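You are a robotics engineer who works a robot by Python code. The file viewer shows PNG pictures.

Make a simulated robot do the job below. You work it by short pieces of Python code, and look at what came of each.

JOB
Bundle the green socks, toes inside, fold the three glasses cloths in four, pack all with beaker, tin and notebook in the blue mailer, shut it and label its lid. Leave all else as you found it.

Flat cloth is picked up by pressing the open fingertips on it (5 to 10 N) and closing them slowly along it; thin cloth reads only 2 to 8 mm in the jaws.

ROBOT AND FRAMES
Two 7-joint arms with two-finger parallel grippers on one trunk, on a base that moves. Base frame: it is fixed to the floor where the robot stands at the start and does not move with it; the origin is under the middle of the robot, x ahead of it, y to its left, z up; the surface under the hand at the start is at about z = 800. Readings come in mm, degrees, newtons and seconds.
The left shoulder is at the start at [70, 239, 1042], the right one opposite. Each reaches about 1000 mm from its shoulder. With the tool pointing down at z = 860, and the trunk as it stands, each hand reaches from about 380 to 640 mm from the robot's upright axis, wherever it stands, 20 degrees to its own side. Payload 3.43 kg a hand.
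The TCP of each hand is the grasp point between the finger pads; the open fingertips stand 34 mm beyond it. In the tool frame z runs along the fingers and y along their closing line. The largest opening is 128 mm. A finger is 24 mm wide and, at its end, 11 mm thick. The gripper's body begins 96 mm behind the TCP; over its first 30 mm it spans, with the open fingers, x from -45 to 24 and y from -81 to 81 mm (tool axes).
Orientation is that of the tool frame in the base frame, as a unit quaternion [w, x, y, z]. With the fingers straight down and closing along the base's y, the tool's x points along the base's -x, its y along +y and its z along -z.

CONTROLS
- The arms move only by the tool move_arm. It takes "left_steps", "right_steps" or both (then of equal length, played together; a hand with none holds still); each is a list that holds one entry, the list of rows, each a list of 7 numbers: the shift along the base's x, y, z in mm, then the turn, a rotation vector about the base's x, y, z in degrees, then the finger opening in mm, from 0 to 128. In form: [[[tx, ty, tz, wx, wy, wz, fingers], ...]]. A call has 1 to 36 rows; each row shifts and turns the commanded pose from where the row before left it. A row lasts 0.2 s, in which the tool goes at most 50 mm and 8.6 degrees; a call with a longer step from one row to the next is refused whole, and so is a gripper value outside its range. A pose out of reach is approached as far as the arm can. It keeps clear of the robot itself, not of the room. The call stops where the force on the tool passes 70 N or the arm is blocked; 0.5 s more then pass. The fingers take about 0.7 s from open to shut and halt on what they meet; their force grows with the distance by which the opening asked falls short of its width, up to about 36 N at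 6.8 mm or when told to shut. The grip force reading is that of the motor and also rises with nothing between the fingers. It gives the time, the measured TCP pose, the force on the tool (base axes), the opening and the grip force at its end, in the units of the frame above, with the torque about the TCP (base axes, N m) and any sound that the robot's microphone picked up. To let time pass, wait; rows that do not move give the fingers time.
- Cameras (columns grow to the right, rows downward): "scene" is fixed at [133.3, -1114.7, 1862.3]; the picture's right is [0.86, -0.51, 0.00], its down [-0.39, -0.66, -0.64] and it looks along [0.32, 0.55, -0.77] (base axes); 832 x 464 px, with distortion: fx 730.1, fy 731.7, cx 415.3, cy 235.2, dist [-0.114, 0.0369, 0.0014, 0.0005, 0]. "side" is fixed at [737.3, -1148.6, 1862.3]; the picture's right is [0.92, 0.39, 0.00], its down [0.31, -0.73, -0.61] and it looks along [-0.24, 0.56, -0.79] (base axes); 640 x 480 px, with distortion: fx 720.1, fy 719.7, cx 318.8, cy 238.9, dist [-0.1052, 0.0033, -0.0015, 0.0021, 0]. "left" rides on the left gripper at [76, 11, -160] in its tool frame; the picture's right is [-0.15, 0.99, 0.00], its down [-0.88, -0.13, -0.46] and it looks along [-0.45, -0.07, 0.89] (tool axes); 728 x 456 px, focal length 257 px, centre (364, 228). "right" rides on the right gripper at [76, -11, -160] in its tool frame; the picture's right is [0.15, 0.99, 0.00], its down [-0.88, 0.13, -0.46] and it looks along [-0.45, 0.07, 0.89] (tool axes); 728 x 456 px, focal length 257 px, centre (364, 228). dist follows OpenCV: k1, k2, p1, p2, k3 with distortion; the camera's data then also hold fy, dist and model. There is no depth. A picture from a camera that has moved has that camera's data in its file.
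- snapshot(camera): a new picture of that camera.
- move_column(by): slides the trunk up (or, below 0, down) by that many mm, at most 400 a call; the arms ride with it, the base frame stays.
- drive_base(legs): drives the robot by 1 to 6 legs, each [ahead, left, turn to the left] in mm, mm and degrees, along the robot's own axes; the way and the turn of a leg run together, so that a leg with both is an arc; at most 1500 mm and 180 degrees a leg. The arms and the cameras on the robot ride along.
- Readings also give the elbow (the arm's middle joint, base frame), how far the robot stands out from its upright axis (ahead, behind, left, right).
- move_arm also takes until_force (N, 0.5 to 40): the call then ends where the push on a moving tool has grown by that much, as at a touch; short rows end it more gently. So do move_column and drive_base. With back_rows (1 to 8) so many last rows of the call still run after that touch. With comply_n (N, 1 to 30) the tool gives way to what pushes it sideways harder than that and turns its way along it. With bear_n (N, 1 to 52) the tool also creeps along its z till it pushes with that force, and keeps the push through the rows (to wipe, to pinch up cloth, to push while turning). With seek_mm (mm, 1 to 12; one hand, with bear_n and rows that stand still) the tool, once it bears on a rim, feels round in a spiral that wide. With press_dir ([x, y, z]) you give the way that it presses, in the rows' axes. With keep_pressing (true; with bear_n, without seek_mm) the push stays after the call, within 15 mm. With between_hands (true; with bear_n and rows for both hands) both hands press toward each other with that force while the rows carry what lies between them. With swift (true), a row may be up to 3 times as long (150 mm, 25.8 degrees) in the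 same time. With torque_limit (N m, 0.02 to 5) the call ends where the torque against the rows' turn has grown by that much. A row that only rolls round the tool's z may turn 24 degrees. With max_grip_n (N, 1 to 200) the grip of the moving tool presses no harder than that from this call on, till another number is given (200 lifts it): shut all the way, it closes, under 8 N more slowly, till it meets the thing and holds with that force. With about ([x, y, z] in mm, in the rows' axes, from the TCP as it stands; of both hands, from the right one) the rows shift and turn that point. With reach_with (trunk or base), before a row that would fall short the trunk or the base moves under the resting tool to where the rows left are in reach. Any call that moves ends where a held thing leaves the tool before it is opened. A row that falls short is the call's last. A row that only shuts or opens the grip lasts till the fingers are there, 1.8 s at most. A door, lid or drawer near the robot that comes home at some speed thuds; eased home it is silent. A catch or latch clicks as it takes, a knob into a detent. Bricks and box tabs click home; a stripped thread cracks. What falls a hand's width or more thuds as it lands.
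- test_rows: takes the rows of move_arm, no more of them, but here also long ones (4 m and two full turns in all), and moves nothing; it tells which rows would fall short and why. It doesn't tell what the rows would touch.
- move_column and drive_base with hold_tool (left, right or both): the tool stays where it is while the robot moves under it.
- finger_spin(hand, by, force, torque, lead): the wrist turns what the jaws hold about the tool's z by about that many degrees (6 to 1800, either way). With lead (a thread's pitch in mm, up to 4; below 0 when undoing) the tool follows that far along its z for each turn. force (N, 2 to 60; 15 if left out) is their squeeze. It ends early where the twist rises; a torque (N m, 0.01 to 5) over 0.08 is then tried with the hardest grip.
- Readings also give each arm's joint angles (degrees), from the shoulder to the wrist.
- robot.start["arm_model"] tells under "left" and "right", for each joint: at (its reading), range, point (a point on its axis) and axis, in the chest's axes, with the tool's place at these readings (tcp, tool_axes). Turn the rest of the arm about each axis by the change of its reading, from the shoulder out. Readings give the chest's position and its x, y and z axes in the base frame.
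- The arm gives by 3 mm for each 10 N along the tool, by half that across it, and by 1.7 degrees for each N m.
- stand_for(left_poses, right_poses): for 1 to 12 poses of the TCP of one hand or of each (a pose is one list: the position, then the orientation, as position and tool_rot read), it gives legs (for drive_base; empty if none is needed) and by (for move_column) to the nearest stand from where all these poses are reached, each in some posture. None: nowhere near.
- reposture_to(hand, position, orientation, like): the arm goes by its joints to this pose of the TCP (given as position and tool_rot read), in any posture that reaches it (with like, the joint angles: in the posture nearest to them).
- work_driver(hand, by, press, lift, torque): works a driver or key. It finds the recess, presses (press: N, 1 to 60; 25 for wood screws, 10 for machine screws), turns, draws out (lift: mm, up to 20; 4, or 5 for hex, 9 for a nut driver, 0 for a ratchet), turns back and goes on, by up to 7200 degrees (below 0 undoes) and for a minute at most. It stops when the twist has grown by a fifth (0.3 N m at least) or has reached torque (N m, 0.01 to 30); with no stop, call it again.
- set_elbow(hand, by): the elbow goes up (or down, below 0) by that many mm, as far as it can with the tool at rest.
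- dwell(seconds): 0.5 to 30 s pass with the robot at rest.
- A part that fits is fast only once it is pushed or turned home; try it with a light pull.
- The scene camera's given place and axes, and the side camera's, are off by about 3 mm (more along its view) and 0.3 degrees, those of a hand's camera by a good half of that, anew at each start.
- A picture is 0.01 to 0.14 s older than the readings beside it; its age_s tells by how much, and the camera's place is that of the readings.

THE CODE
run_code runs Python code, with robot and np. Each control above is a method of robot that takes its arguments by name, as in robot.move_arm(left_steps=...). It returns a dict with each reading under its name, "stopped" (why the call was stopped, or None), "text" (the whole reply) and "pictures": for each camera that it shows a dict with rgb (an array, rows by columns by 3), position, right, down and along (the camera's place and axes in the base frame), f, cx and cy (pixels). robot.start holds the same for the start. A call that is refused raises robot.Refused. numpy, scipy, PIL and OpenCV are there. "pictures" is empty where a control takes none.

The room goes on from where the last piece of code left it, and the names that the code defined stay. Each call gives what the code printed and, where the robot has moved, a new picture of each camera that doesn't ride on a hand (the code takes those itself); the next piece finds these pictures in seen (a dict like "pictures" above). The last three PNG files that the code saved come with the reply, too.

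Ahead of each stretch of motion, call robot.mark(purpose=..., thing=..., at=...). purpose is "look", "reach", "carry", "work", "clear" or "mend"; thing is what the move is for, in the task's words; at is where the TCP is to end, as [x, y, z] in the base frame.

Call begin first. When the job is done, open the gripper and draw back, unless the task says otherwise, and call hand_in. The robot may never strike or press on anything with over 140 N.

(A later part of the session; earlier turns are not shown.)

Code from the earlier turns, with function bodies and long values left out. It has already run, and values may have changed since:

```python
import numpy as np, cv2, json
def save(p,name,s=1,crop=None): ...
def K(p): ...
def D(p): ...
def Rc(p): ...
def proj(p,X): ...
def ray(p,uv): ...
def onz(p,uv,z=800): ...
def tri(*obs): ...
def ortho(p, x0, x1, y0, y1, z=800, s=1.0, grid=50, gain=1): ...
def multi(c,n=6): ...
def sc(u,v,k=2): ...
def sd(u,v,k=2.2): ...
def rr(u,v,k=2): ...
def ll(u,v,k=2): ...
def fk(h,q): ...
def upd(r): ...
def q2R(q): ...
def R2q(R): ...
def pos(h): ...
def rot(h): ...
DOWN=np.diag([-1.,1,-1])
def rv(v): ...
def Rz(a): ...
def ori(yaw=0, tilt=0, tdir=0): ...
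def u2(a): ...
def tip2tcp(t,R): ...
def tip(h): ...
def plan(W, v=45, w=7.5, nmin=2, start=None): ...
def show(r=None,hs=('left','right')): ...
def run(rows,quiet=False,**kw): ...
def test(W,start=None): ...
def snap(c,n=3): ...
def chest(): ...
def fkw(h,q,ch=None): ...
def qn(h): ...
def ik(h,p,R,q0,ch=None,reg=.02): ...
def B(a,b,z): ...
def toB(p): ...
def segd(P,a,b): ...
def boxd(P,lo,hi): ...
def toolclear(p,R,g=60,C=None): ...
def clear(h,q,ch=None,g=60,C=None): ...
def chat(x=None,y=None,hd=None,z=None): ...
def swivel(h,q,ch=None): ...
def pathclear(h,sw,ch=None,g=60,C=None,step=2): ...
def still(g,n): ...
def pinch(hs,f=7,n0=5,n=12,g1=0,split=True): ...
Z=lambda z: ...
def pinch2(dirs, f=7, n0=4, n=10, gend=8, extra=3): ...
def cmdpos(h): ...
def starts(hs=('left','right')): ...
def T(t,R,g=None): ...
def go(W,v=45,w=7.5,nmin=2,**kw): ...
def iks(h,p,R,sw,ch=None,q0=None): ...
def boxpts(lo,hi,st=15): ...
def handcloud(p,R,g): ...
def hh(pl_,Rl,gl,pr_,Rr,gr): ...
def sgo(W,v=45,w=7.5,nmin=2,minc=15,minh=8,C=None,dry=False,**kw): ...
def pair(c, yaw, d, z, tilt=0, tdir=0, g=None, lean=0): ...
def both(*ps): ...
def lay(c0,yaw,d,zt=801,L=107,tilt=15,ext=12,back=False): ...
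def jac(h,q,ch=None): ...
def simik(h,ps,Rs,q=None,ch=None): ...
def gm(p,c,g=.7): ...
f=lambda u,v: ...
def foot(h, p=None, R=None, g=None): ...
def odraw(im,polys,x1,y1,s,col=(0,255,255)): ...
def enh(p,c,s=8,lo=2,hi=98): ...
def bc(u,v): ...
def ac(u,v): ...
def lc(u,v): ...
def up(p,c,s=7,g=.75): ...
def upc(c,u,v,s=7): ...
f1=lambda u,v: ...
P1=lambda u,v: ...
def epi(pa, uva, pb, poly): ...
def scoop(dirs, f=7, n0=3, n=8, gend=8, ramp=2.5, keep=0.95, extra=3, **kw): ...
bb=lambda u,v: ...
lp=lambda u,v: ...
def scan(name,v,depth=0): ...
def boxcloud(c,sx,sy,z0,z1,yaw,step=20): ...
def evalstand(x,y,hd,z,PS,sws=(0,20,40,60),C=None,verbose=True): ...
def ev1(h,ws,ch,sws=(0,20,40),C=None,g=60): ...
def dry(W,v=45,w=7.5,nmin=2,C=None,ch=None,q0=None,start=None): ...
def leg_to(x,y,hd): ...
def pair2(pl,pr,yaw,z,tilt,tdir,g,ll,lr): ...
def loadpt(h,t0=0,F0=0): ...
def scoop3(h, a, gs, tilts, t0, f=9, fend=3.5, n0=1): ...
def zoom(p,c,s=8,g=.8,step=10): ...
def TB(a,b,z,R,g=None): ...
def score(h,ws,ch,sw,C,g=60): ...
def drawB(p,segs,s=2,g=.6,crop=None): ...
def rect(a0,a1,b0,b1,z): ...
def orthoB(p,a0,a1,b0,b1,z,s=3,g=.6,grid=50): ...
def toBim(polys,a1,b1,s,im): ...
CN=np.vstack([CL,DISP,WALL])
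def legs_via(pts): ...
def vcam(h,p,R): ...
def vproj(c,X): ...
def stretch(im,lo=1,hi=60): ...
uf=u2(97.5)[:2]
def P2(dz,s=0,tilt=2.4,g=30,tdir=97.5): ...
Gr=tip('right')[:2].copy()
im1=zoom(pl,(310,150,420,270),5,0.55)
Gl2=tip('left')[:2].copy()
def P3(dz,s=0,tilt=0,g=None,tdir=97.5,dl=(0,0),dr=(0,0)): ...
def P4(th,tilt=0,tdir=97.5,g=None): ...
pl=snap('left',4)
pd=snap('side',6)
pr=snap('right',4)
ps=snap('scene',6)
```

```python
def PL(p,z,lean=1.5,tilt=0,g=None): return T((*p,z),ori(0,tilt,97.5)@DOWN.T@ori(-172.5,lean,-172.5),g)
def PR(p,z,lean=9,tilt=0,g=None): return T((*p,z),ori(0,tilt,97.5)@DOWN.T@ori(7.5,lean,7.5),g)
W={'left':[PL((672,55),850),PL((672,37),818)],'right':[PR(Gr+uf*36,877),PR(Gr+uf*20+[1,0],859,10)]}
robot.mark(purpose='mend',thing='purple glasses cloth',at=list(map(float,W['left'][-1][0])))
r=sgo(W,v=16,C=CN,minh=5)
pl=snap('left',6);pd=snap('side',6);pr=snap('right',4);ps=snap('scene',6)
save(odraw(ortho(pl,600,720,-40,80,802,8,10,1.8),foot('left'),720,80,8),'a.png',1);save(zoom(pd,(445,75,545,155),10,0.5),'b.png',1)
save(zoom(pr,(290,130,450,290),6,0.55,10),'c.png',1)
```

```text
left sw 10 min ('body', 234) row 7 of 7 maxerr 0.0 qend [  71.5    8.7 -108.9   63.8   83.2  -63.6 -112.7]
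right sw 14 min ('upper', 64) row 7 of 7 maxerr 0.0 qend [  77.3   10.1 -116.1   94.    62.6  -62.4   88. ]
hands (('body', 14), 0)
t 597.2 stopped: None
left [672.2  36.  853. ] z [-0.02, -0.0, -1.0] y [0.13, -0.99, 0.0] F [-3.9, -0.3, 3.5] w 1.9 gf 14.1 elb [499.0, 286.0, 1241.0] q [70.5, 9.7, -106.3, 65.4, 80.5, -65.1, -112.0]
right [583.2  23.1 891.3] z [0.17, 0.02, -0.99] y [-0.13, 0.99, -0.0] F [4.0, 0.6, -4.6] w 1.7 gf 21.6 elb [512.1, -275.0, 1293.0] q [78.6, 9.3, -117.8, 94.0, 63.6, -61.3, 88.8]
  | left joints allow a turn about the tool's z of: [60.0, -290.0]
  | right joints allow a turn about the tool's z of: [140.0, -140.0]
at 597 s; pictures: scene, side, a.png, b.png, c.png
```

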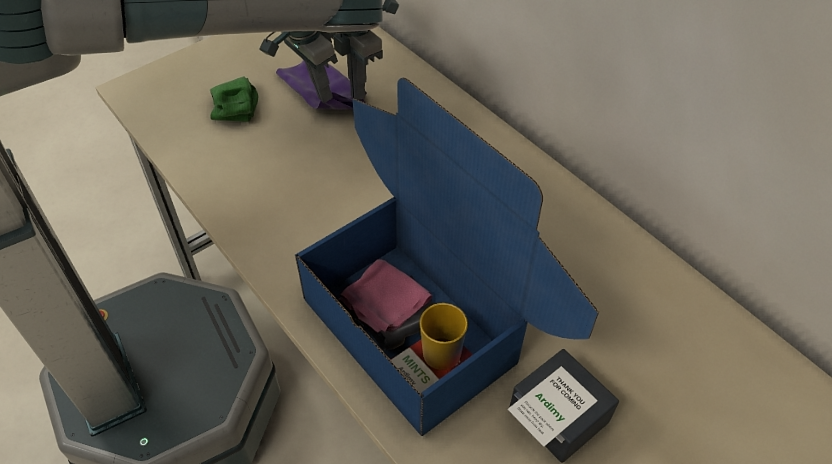

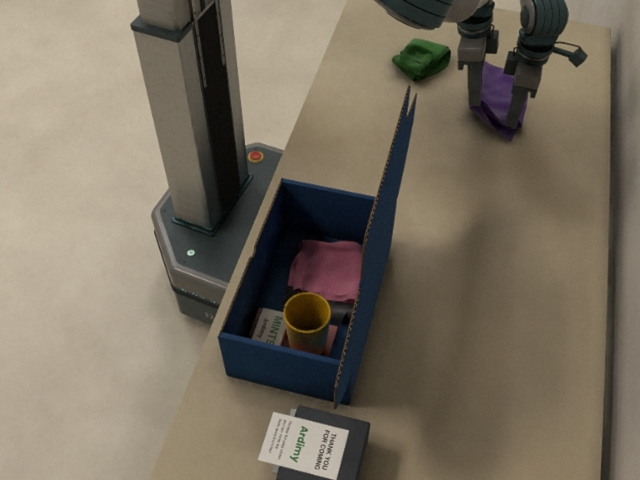

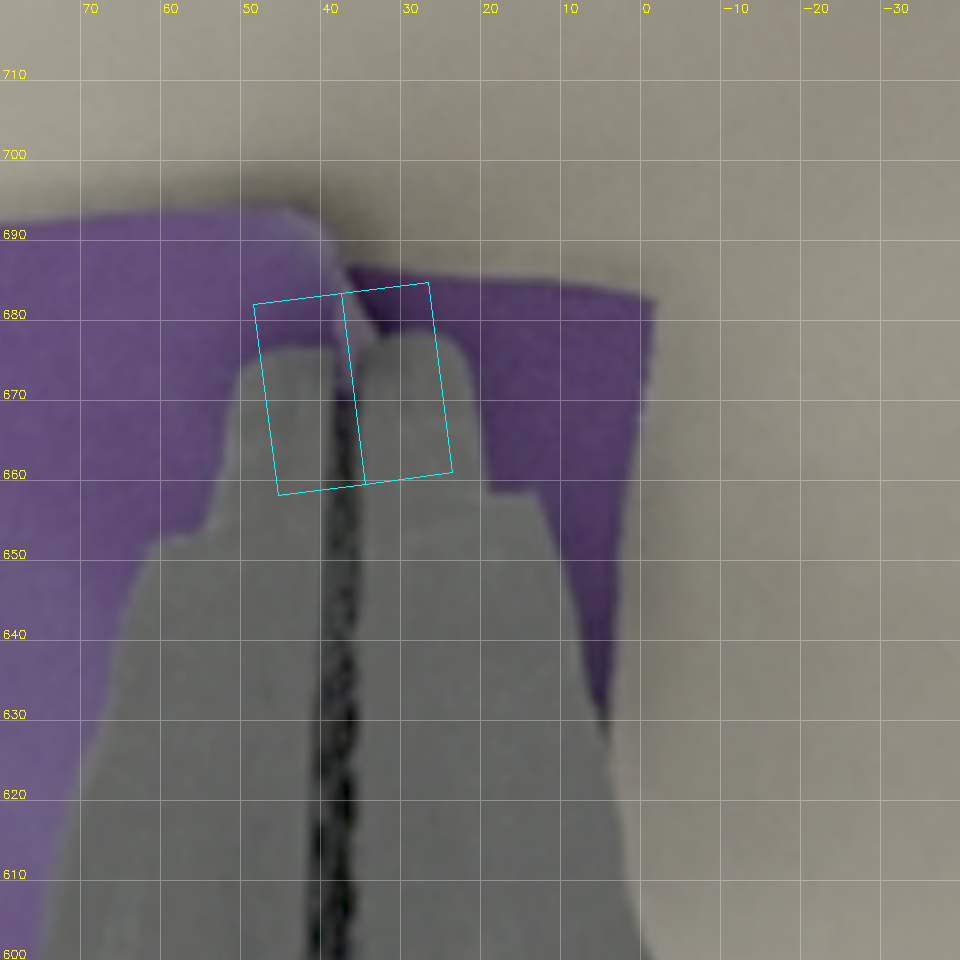

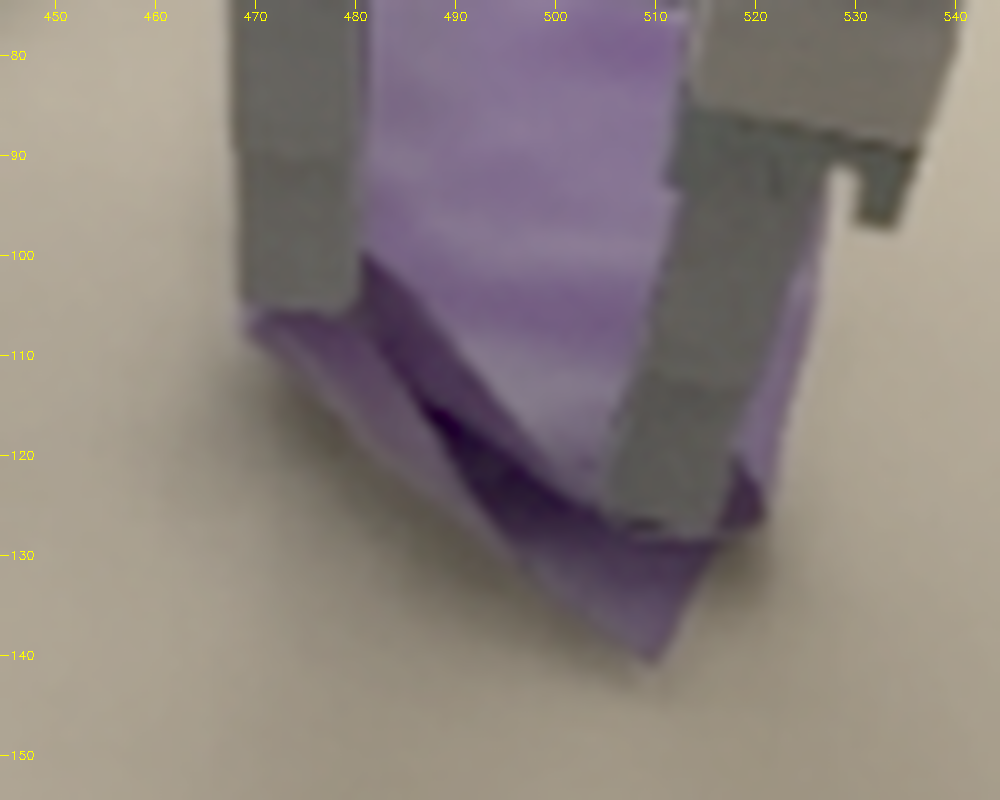

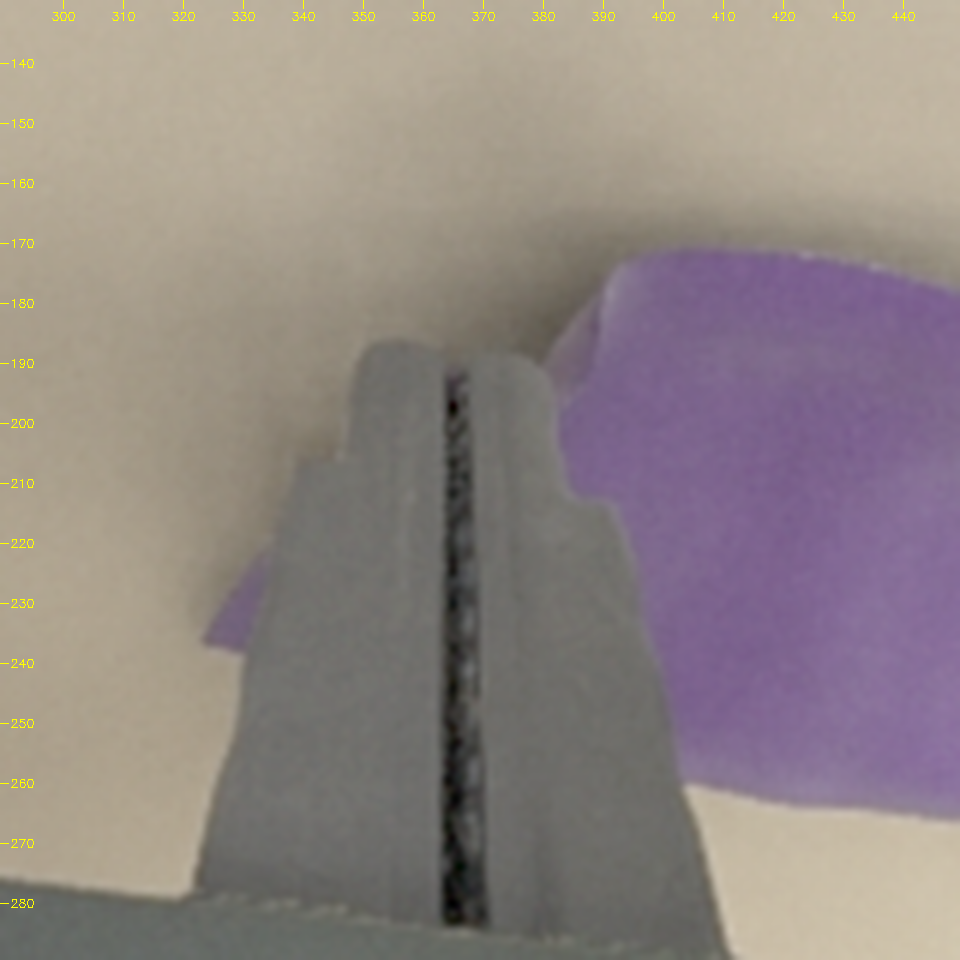

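```python
tr=tip('right');print(tr)
r=sgo({'left':[PL((660,30),818,3)],'right':[PR(tr[:2]+[0,2],862,15)]},v=10,w=3,C=CN,minh=5,quiet=True)
c2=np.array([660,30])-uf*21
r=run(plan({'left':[PL(c2,817,3,1.5,44)]},v=6,w=2,nmin=4,start=starts()),quiet=True)
r=sgo({'left':[PL(c2,805,3,2,44)]},v=8,C=CN,minh=5)
pl=snap('left',6);pd=snap('side',6);pr=snap('right',4)
save(odraw(ortho(pl,600,720,-40,80,802,8,10,1.8),foot('left'),720,80,8),'a.png',1);save(zoom(pd,(445,75,545,155),10,0.5),'b.png',1)
save(zoom(pr,(290,130,450,290),6,0.55,10),'c.png',1)
```

```text
[588.9  23.8 857.8]
left sw 8 min ('body', 225) row 3 of 3 maxerr 0.0 qend [  70.2    8.8 -106.6   64.5   82.4  -65.7 -112.4]
right sw 16 min ('upper', 68) row 3 of 3 maxerr 0.0 qend [  78.3    9.8 -118.7   97.6   55.5  -62.2   95.4]
hands (('body', 15), 0)
left sw 8 min ('body', 204) row 0 of 3 maxerr 0.0 qend [  69.1    3.8 -107.5   57.8   83.1  -66.6 -113.7]
hands (('body', 20), 0)
t 600.7 stopped: None
left [664.5   8.1 838.4] z [-0.06, 0.03, -1.0] y [0.13, -0.99, -0.04] F [-0.3, -0.4, -0.1] w 43.9 gf 0.1 elb [497.0, 246.0, 1231.0] q [69.3, 4.3, -107.3, 59.0, 82.6, -66.8, -112.8]
  | left joints allow a turn about the tool's z of: [50.0, -290.0]
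at 601 s; pictures: scene, side, a.png, b.png, c.png
```

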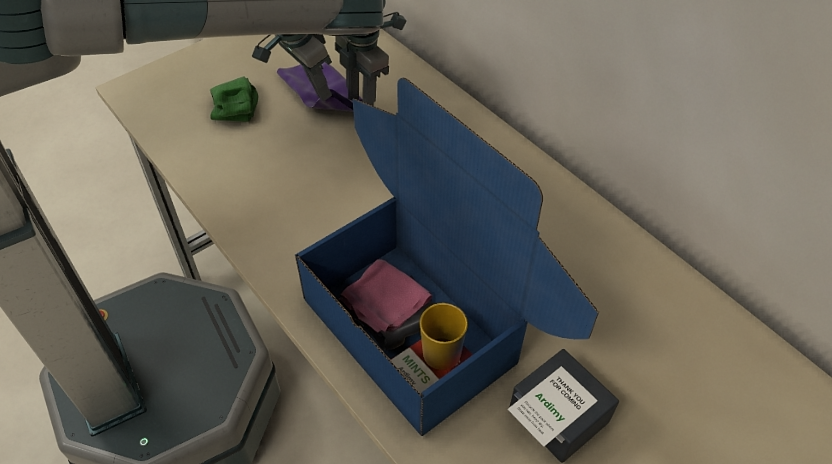

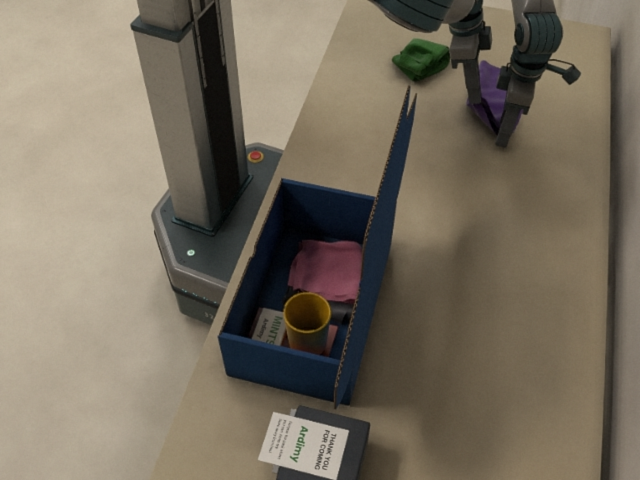

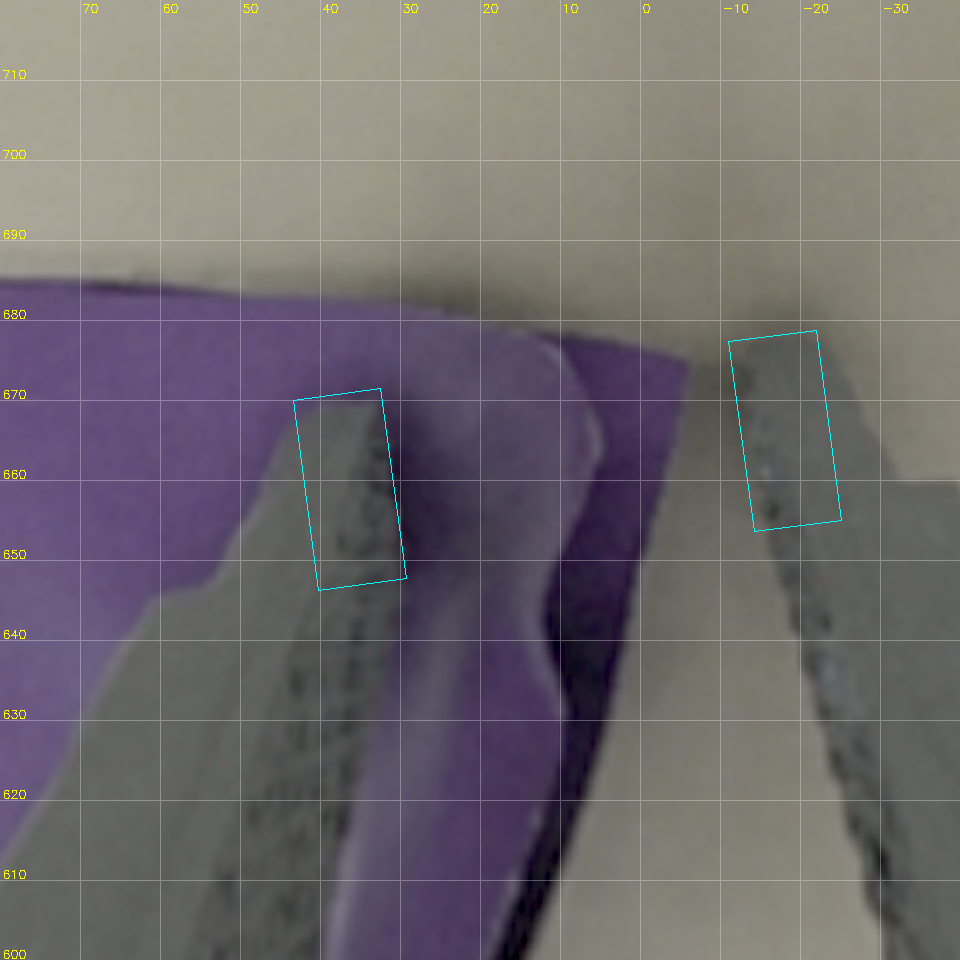

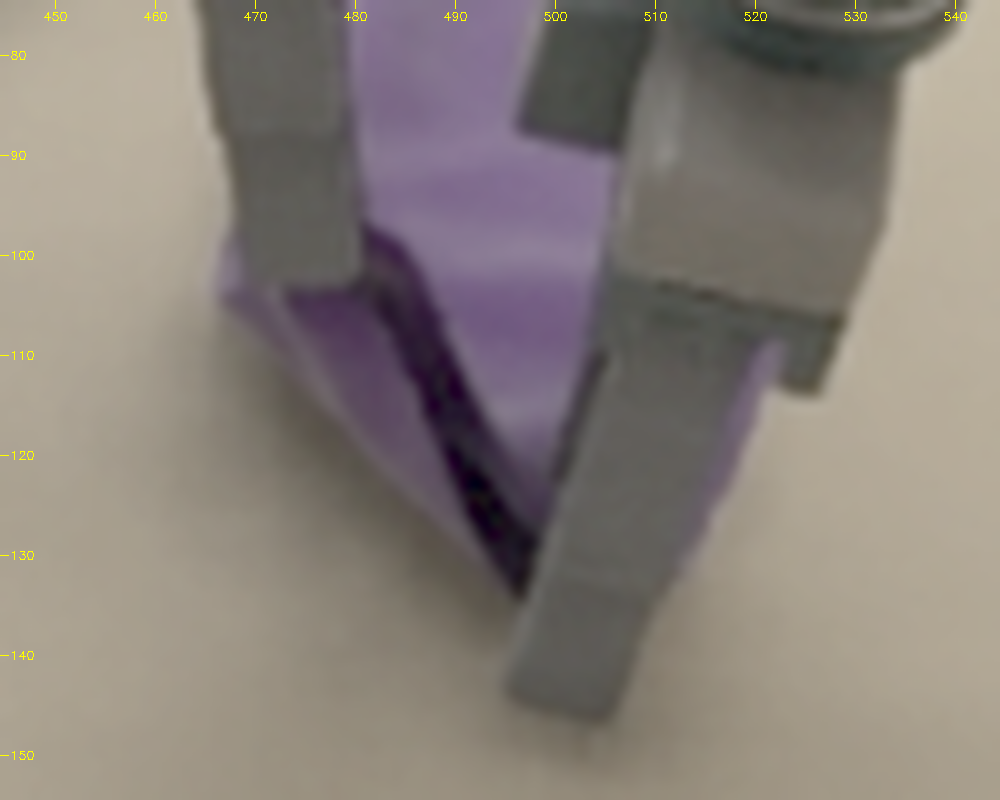

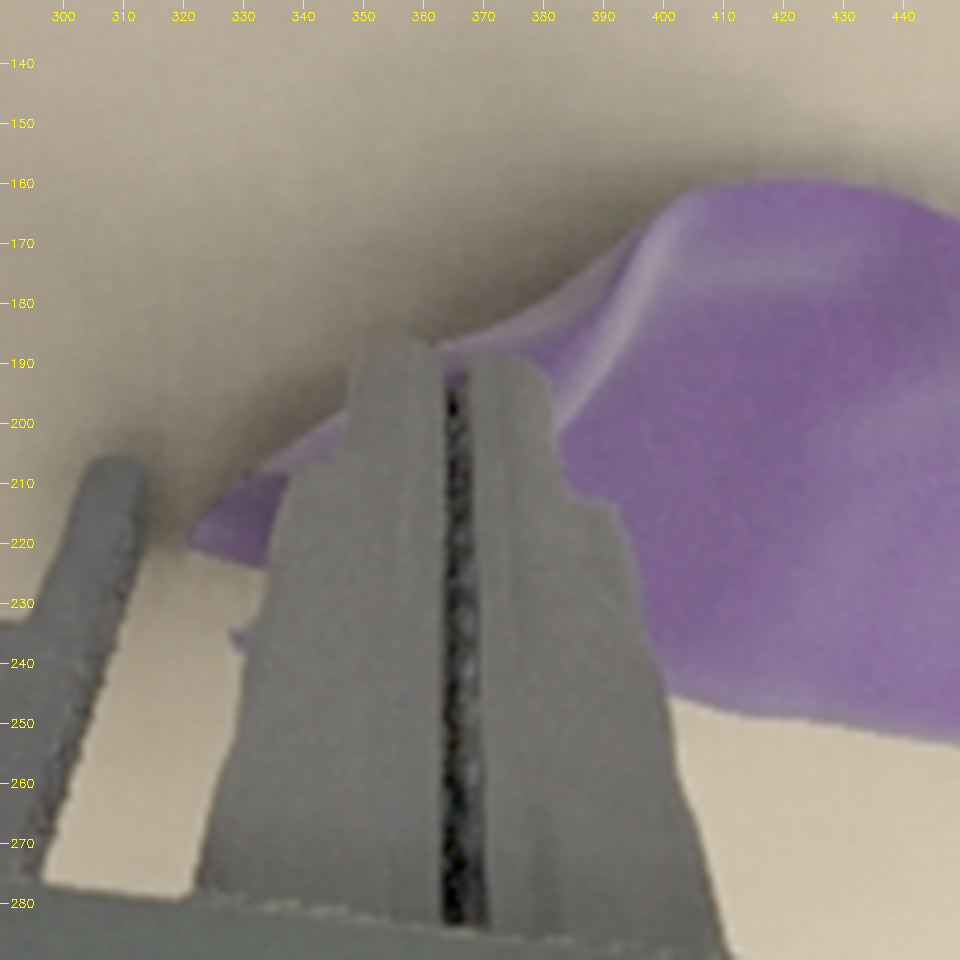

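```python
cuv=proj(pl,[675,-6.3,802])[0];print(cuv,tri((pl,cuv),(pr,(320.5,220.5))))
# height of the lower edge: rays of the left camera against the edge's plane seen from the right camera
n=np.cross(ray(pr,(320.5,220.5)),ray(pr,(331,208)))
for X in [(660,-3,802),(645,1,802),(630,4.5,802)]:
    d=ray(pl,proj(pl,X)[0]);t=((pr['position']-pl['position'])@n)/(d@n);print(pl['position']+d*t)
n=np.cross(ray(pd,(497,135)),ray(pd,(488,115)))
for X in [(645,1,802),(630,4.5,802),(610,11,802)]:
    d=ray(pl,proj(pl,X)[0]);t=((pd['position']-pl['position'])@n)/(d@n);print('side',pl['position']+d*t)
```

```text
[382.8 189.1] (array([674. ,  -6.4, 799.5]), [0.1, 0.0])
[661.1  -2.9 804.2]
[648.    1.  807.3]
[635.8   4.4 811.2]
side [651.7   1.1 814. ]
side [643.8   4.2 823.7]
side [634.    9.5 834.4]
at 601 s; pictures: none, as the robot has not moved
```

```python
tr=tip('right');c3=c2+[-6,1]
r=sgo({'left':[PL(c3,804,3,3,44)],'right':[PR(tr[:2]+[-1,7],874,16)]},v=6,w=3,C=CN,minh=5)
pl=snap('left',6);pd=snap('side',6);pr=snap('right',4)
save(odraw(ortho(pl,600,720,-40,80,802,8,10,1.8),foot('left'),720,80,8),'a.png',1);save(zoom(pd,(445,75,545,155),10,0.5),'b.png',1)
save(zoom(pr,(270,130,430,290),6,0.55,10),'c.png',1)
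```

```text
left sw 8 min ('body', 199) row 4 of 4 maxerr 0.0 qend [  69.     3.8 -107.6   58.8   82.2  -67.5 -112.3]
right sw 16 min ('upper', 67) row 0 of 4 maxerr 0.0 qend [  79.1    9.2 -118.2   99.    55.   -63.6   97. ]
hands (('body', 17), 4)
t 601.9 stopped: None
left [659.3   8.7 838.7] z [-0.06, 0.05, -1.0] y [0.13, -0.99, -0.05] F [-0.9, -0.6, 1.5] w 43.9 gf 0.4 elb [497.0, 245.0, 1232.0] q [69.3, 4.2, -107.7, 59.7, 82.3, -67.5, -111.9]
right [578.8  31.6 906.1] z [0.27, 0.03, -0.96] y [-0.12, 0.99, 0.0] F [0.9, 0.0, -3.2] w 1.7 gf 21.8 elb [513.0, -272.0, 1299.0] q [79.5, 8.9, -118.7, 99.3, 54.8, -63.7, 98.1]
  | left joints allow a turn about the tool's z of: [60.0, -290.0]
  | right joints allow a turn about the tool's z of: [140.0, -140.0]
at 602 s; pictures: scene, side, a.png, b.png, c.png
```

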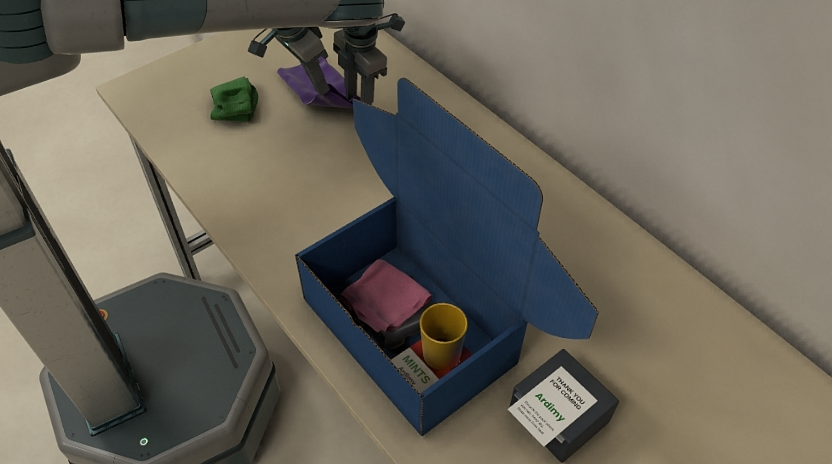

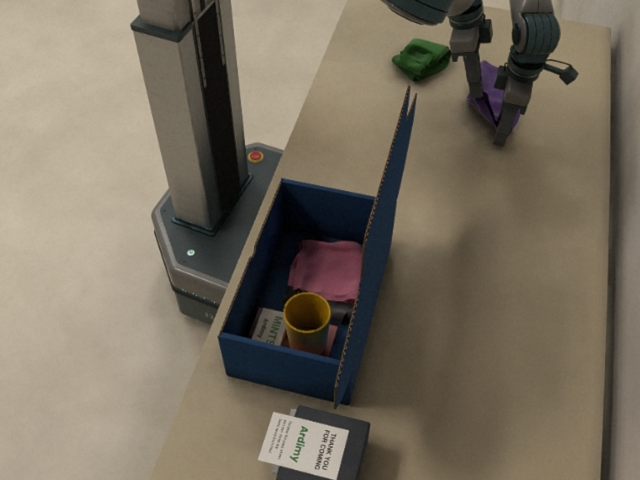

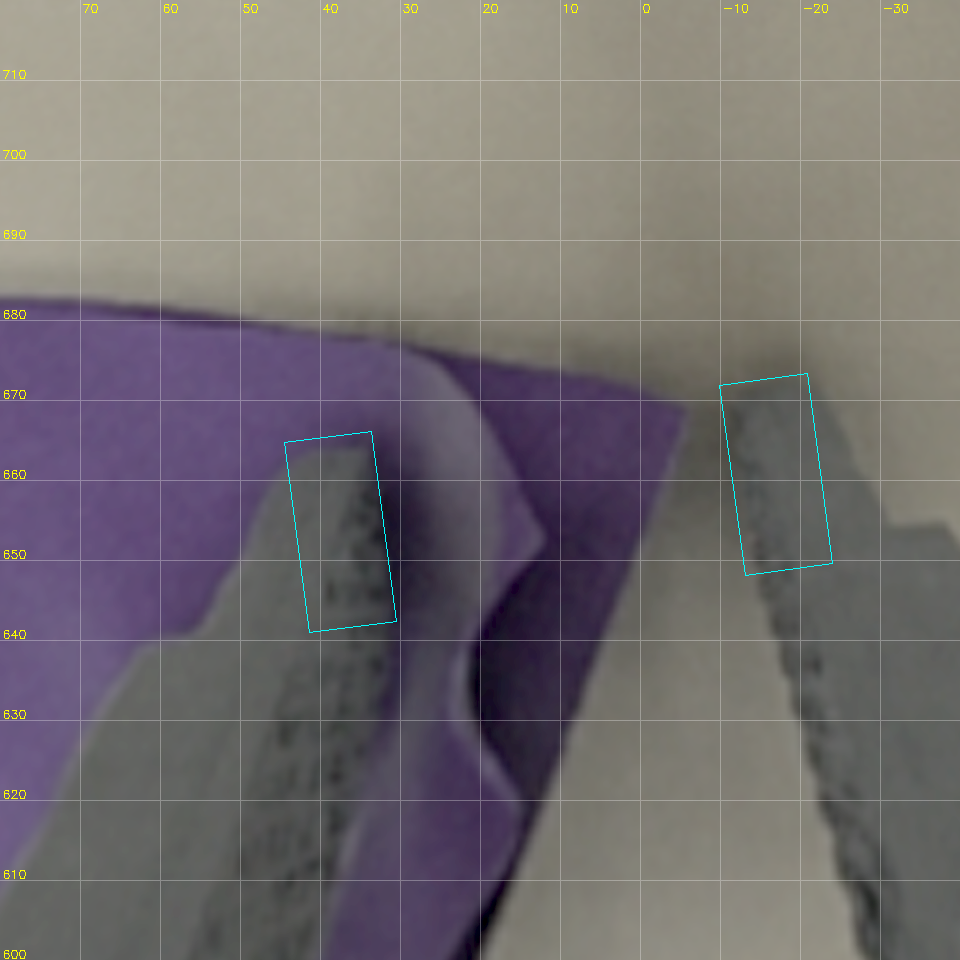

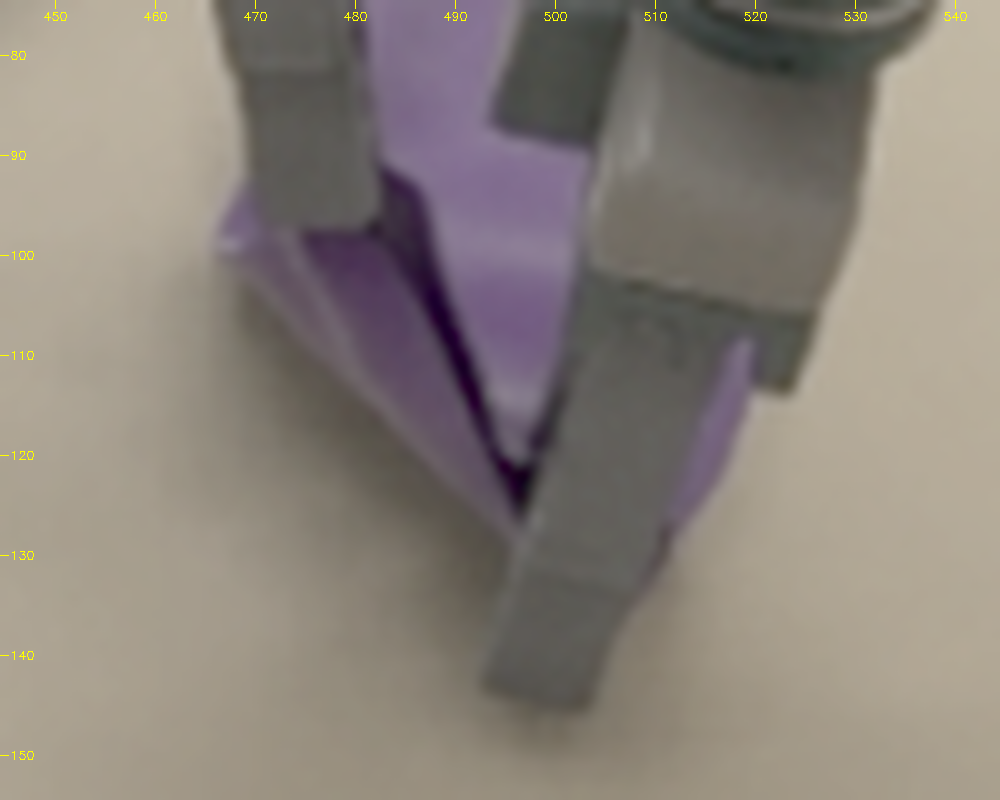

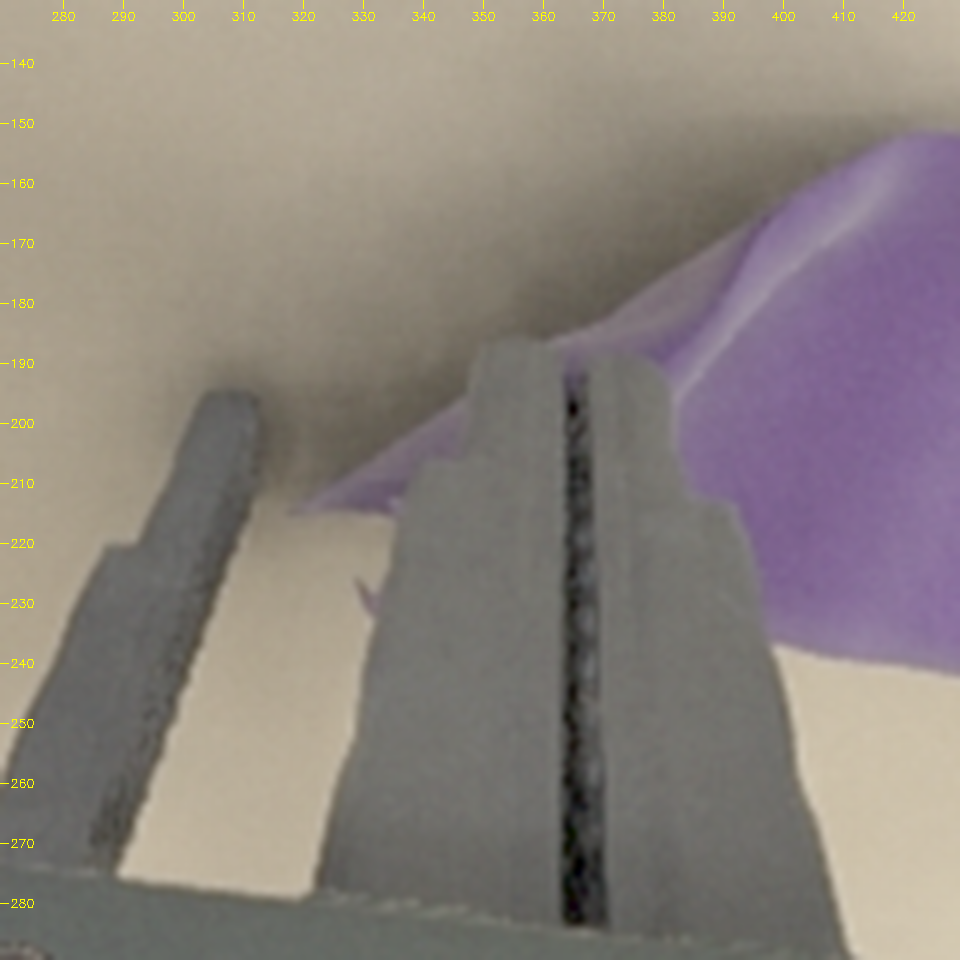

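```python
cuv=proj(pl,[669,-5.7,802])[0];print(tri((pl,cuv),(pr,(318,215))))
tuv=proj(pl,[652.5,12,802])[0];print(tri((pl,tuv),(pr,(328.7,226))))
r=run({'left':scoop3('left',97.5,[40,36,32,28,24,20,16,12,9],[3,3,3,3,3,3,3,3,3],3,n0=2)},bear_n=4,quiet=True)
pl=snap('left',4);im1=zoom(pl,(310,150,420,270),5,0.55)
r=run({'left':scoop3('left',97.5,[5,0,0],[3,3,3],3,n0=0)},bear_n=2.5)
pl=snap('left',4);pd=snap('side',6);pr=snap('right',4)
save(np.hstack([im1,zoom(pl,(310,150,420,270),5,0.55)]),'a.png',1);save(zoom(pd,(445,75,545,155),10,0.5),'b.png',1)
save(zoom(pr,(270,130,430,290),6,0.55,10),'c.png',1)
```

```text
(array([671. ,  -5.4, 807. ]), [0.2, 0.1])
(array([665.1,  10. , 827.7]), [0.5, 0.3])
t 605.3 stopped: None
left [656.1  30.1 837.1] z [-0.06, 0.05, -1.0] y [0.12, -0.99, -0.06] F [-1.4, -0.7, 4.0] w 2.1 gf 36.2 elb [497.0, 267.0, 1233.0] q [69.5, 7.1, -107.9, 63.1, 81.0, -67.1, -111.3]
  | left joints allow a turn about the tool's z of: [60.0, -290.0]
at 605 s; pictures: scene, side, a.png, b.png, c.png
```

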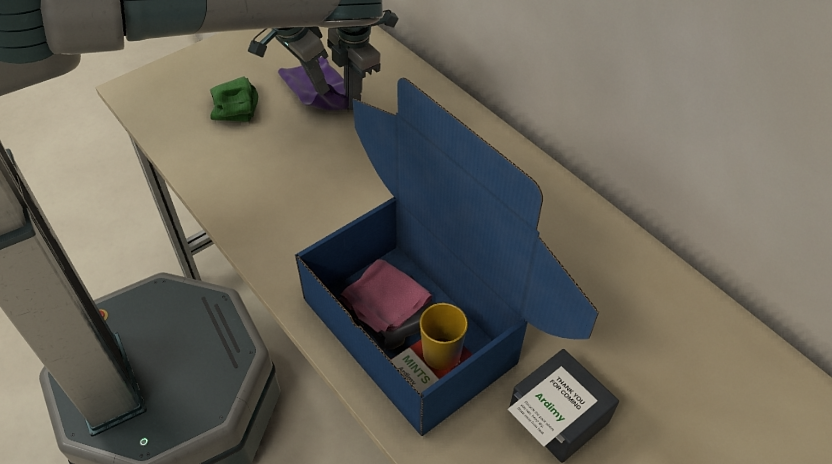

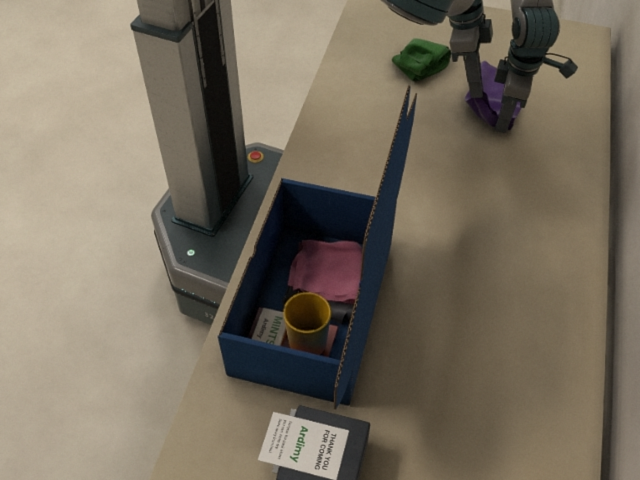

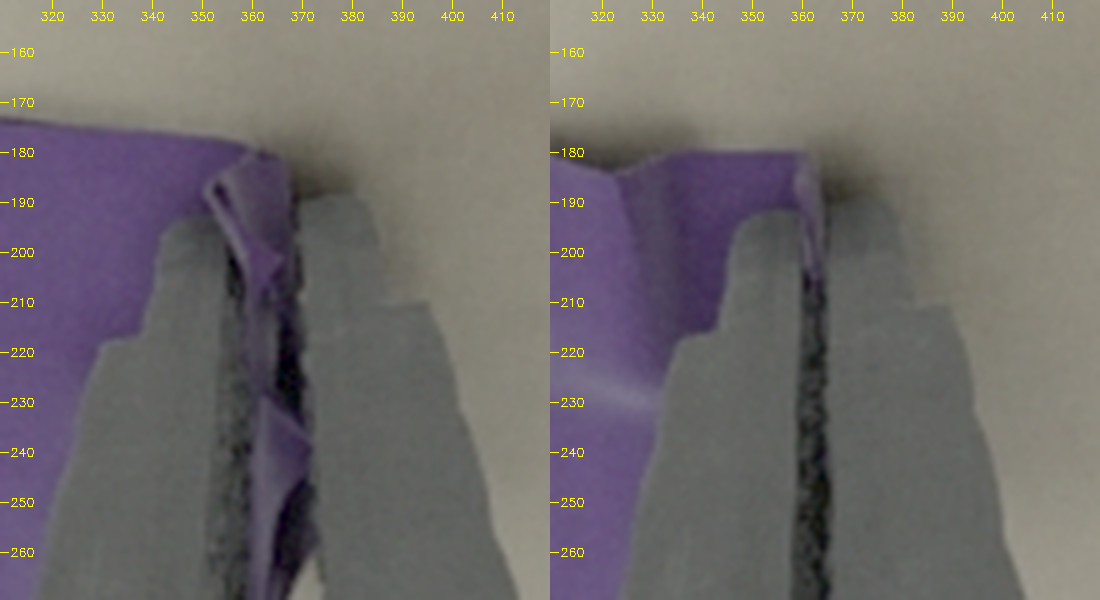

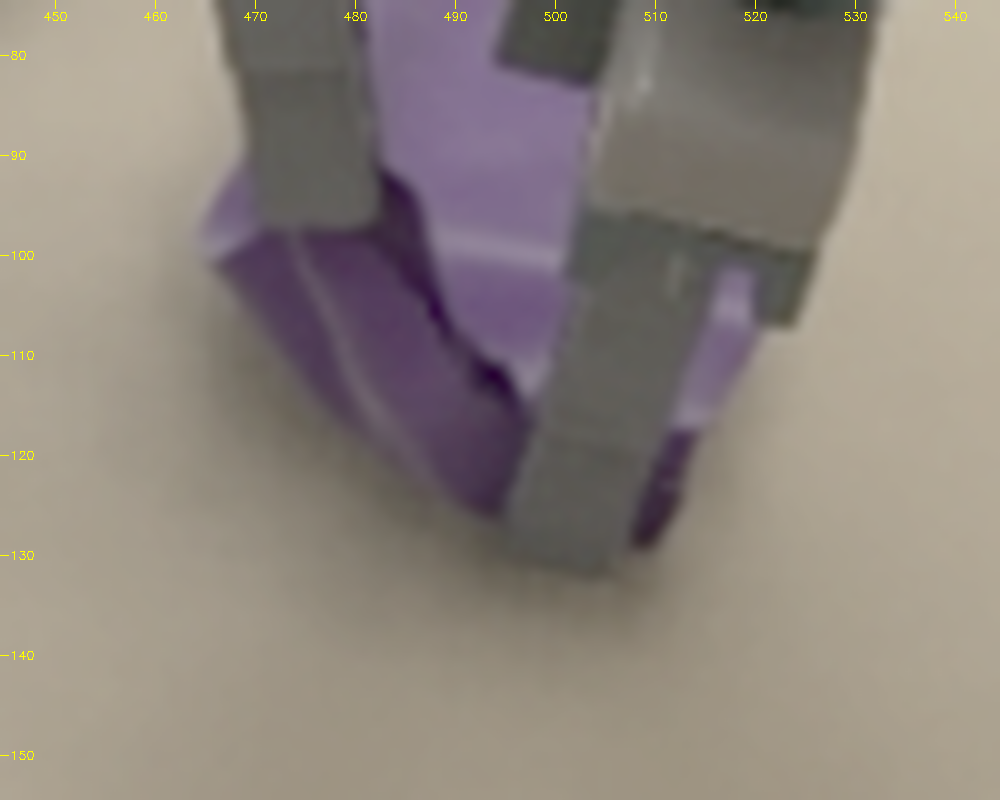

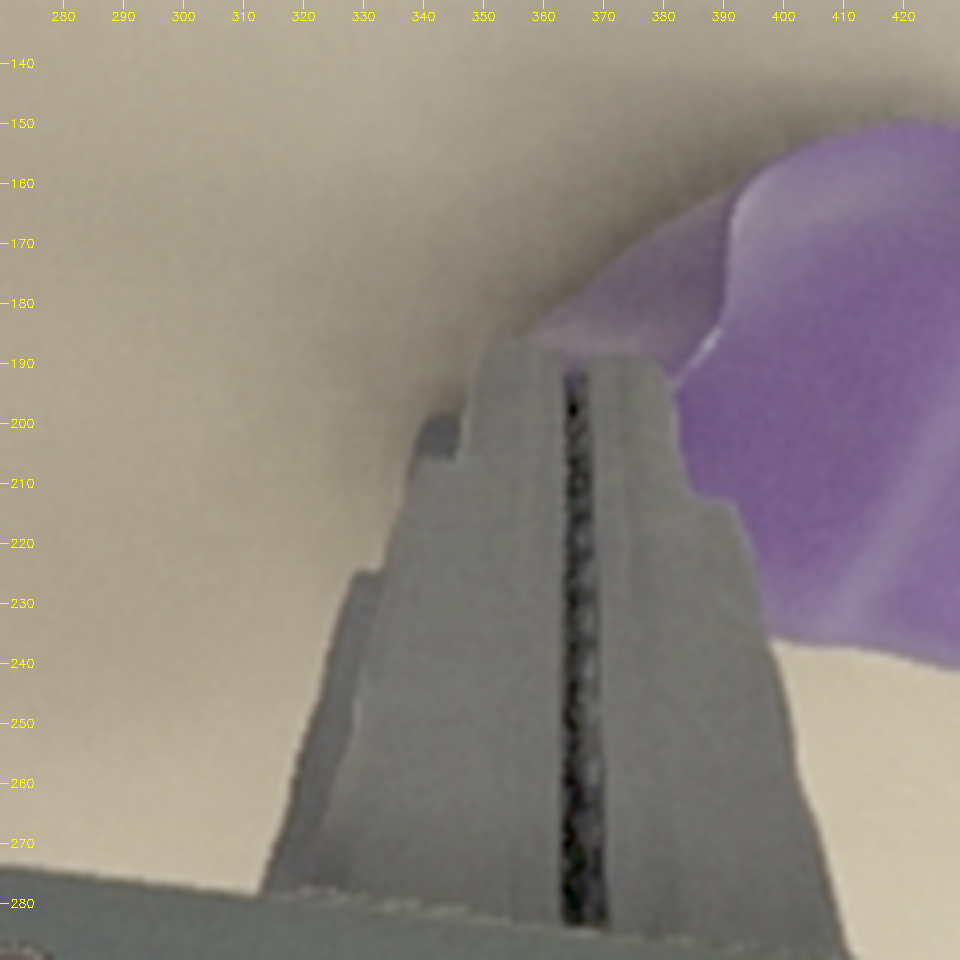

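```python
W={'left':[PL((664,52),852,2,2),PL((666,92),884,1),PL((662,128),890,1)],'right':[PR((586,48),884,14),PR((578,78),896,11),PR((573,114),899,9)]}
robot.mark(purpose='work',thing='purple glasses cloth',at=[650,210,848])
r=sgo(W,v=18,C=CN,minh=5)
pl=snap('left',6);pd=snap('side',6);pr=snap('right',4)
save(ortho(pl,520,720,20,280,803,4,20,1.8),'a.png',1);save(ortho(pr,520,720,20,280,803,4,20,1.6),'c.png',1);save(zoom(pd,(445,40,555,140),9,0.5),'b.png',1)
```

```text
left sw 8 min ('body', 216) row 0 of 9 maxerr 0.0 qend [  75.9   23.8 -103.8   82.1   80.   -69.6 -110.6]
right sw 16 min ('upper', 77) row 0 of 9 maxerr 0.0 qend [  82.    -1.4 -116.4   89.1   71.4  -63.6   91. ]
hands (('body', 16), 0)
t 607.6 stopped: None
left [661.7 128.5 923.8] z [-0.02, -0.01, -1.0] y [0.13, -0.99, 0.0] F [-2.5, -1.4, -1.1] w 2.3 gf 14.7 elb [491.0, 391.0, 1294.0] q [77.2, 24.1, -105.7, 83.0, 81.4, -68.3, -110.1]
right [568.  115.2 932.6] z [0.16, 0.02, -0.99] y [-0.13, 0.99, 0.0] F [2.9, 0.3, 0.4] w 1.7 gf 21.8 elb [516.0, -199.0, 1308.0] q [80.5, -0.8, -113.9, 89.7, 69.3, -66.2, 90.9]
  | left joints allow a turn about the tool's z of: [60.0, -290.0]
  | right joints allow a turn about the tool's z of: [130.0, -150.0]
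at 608 s; pictures: scene, side, a.png, c.png, b.png
```

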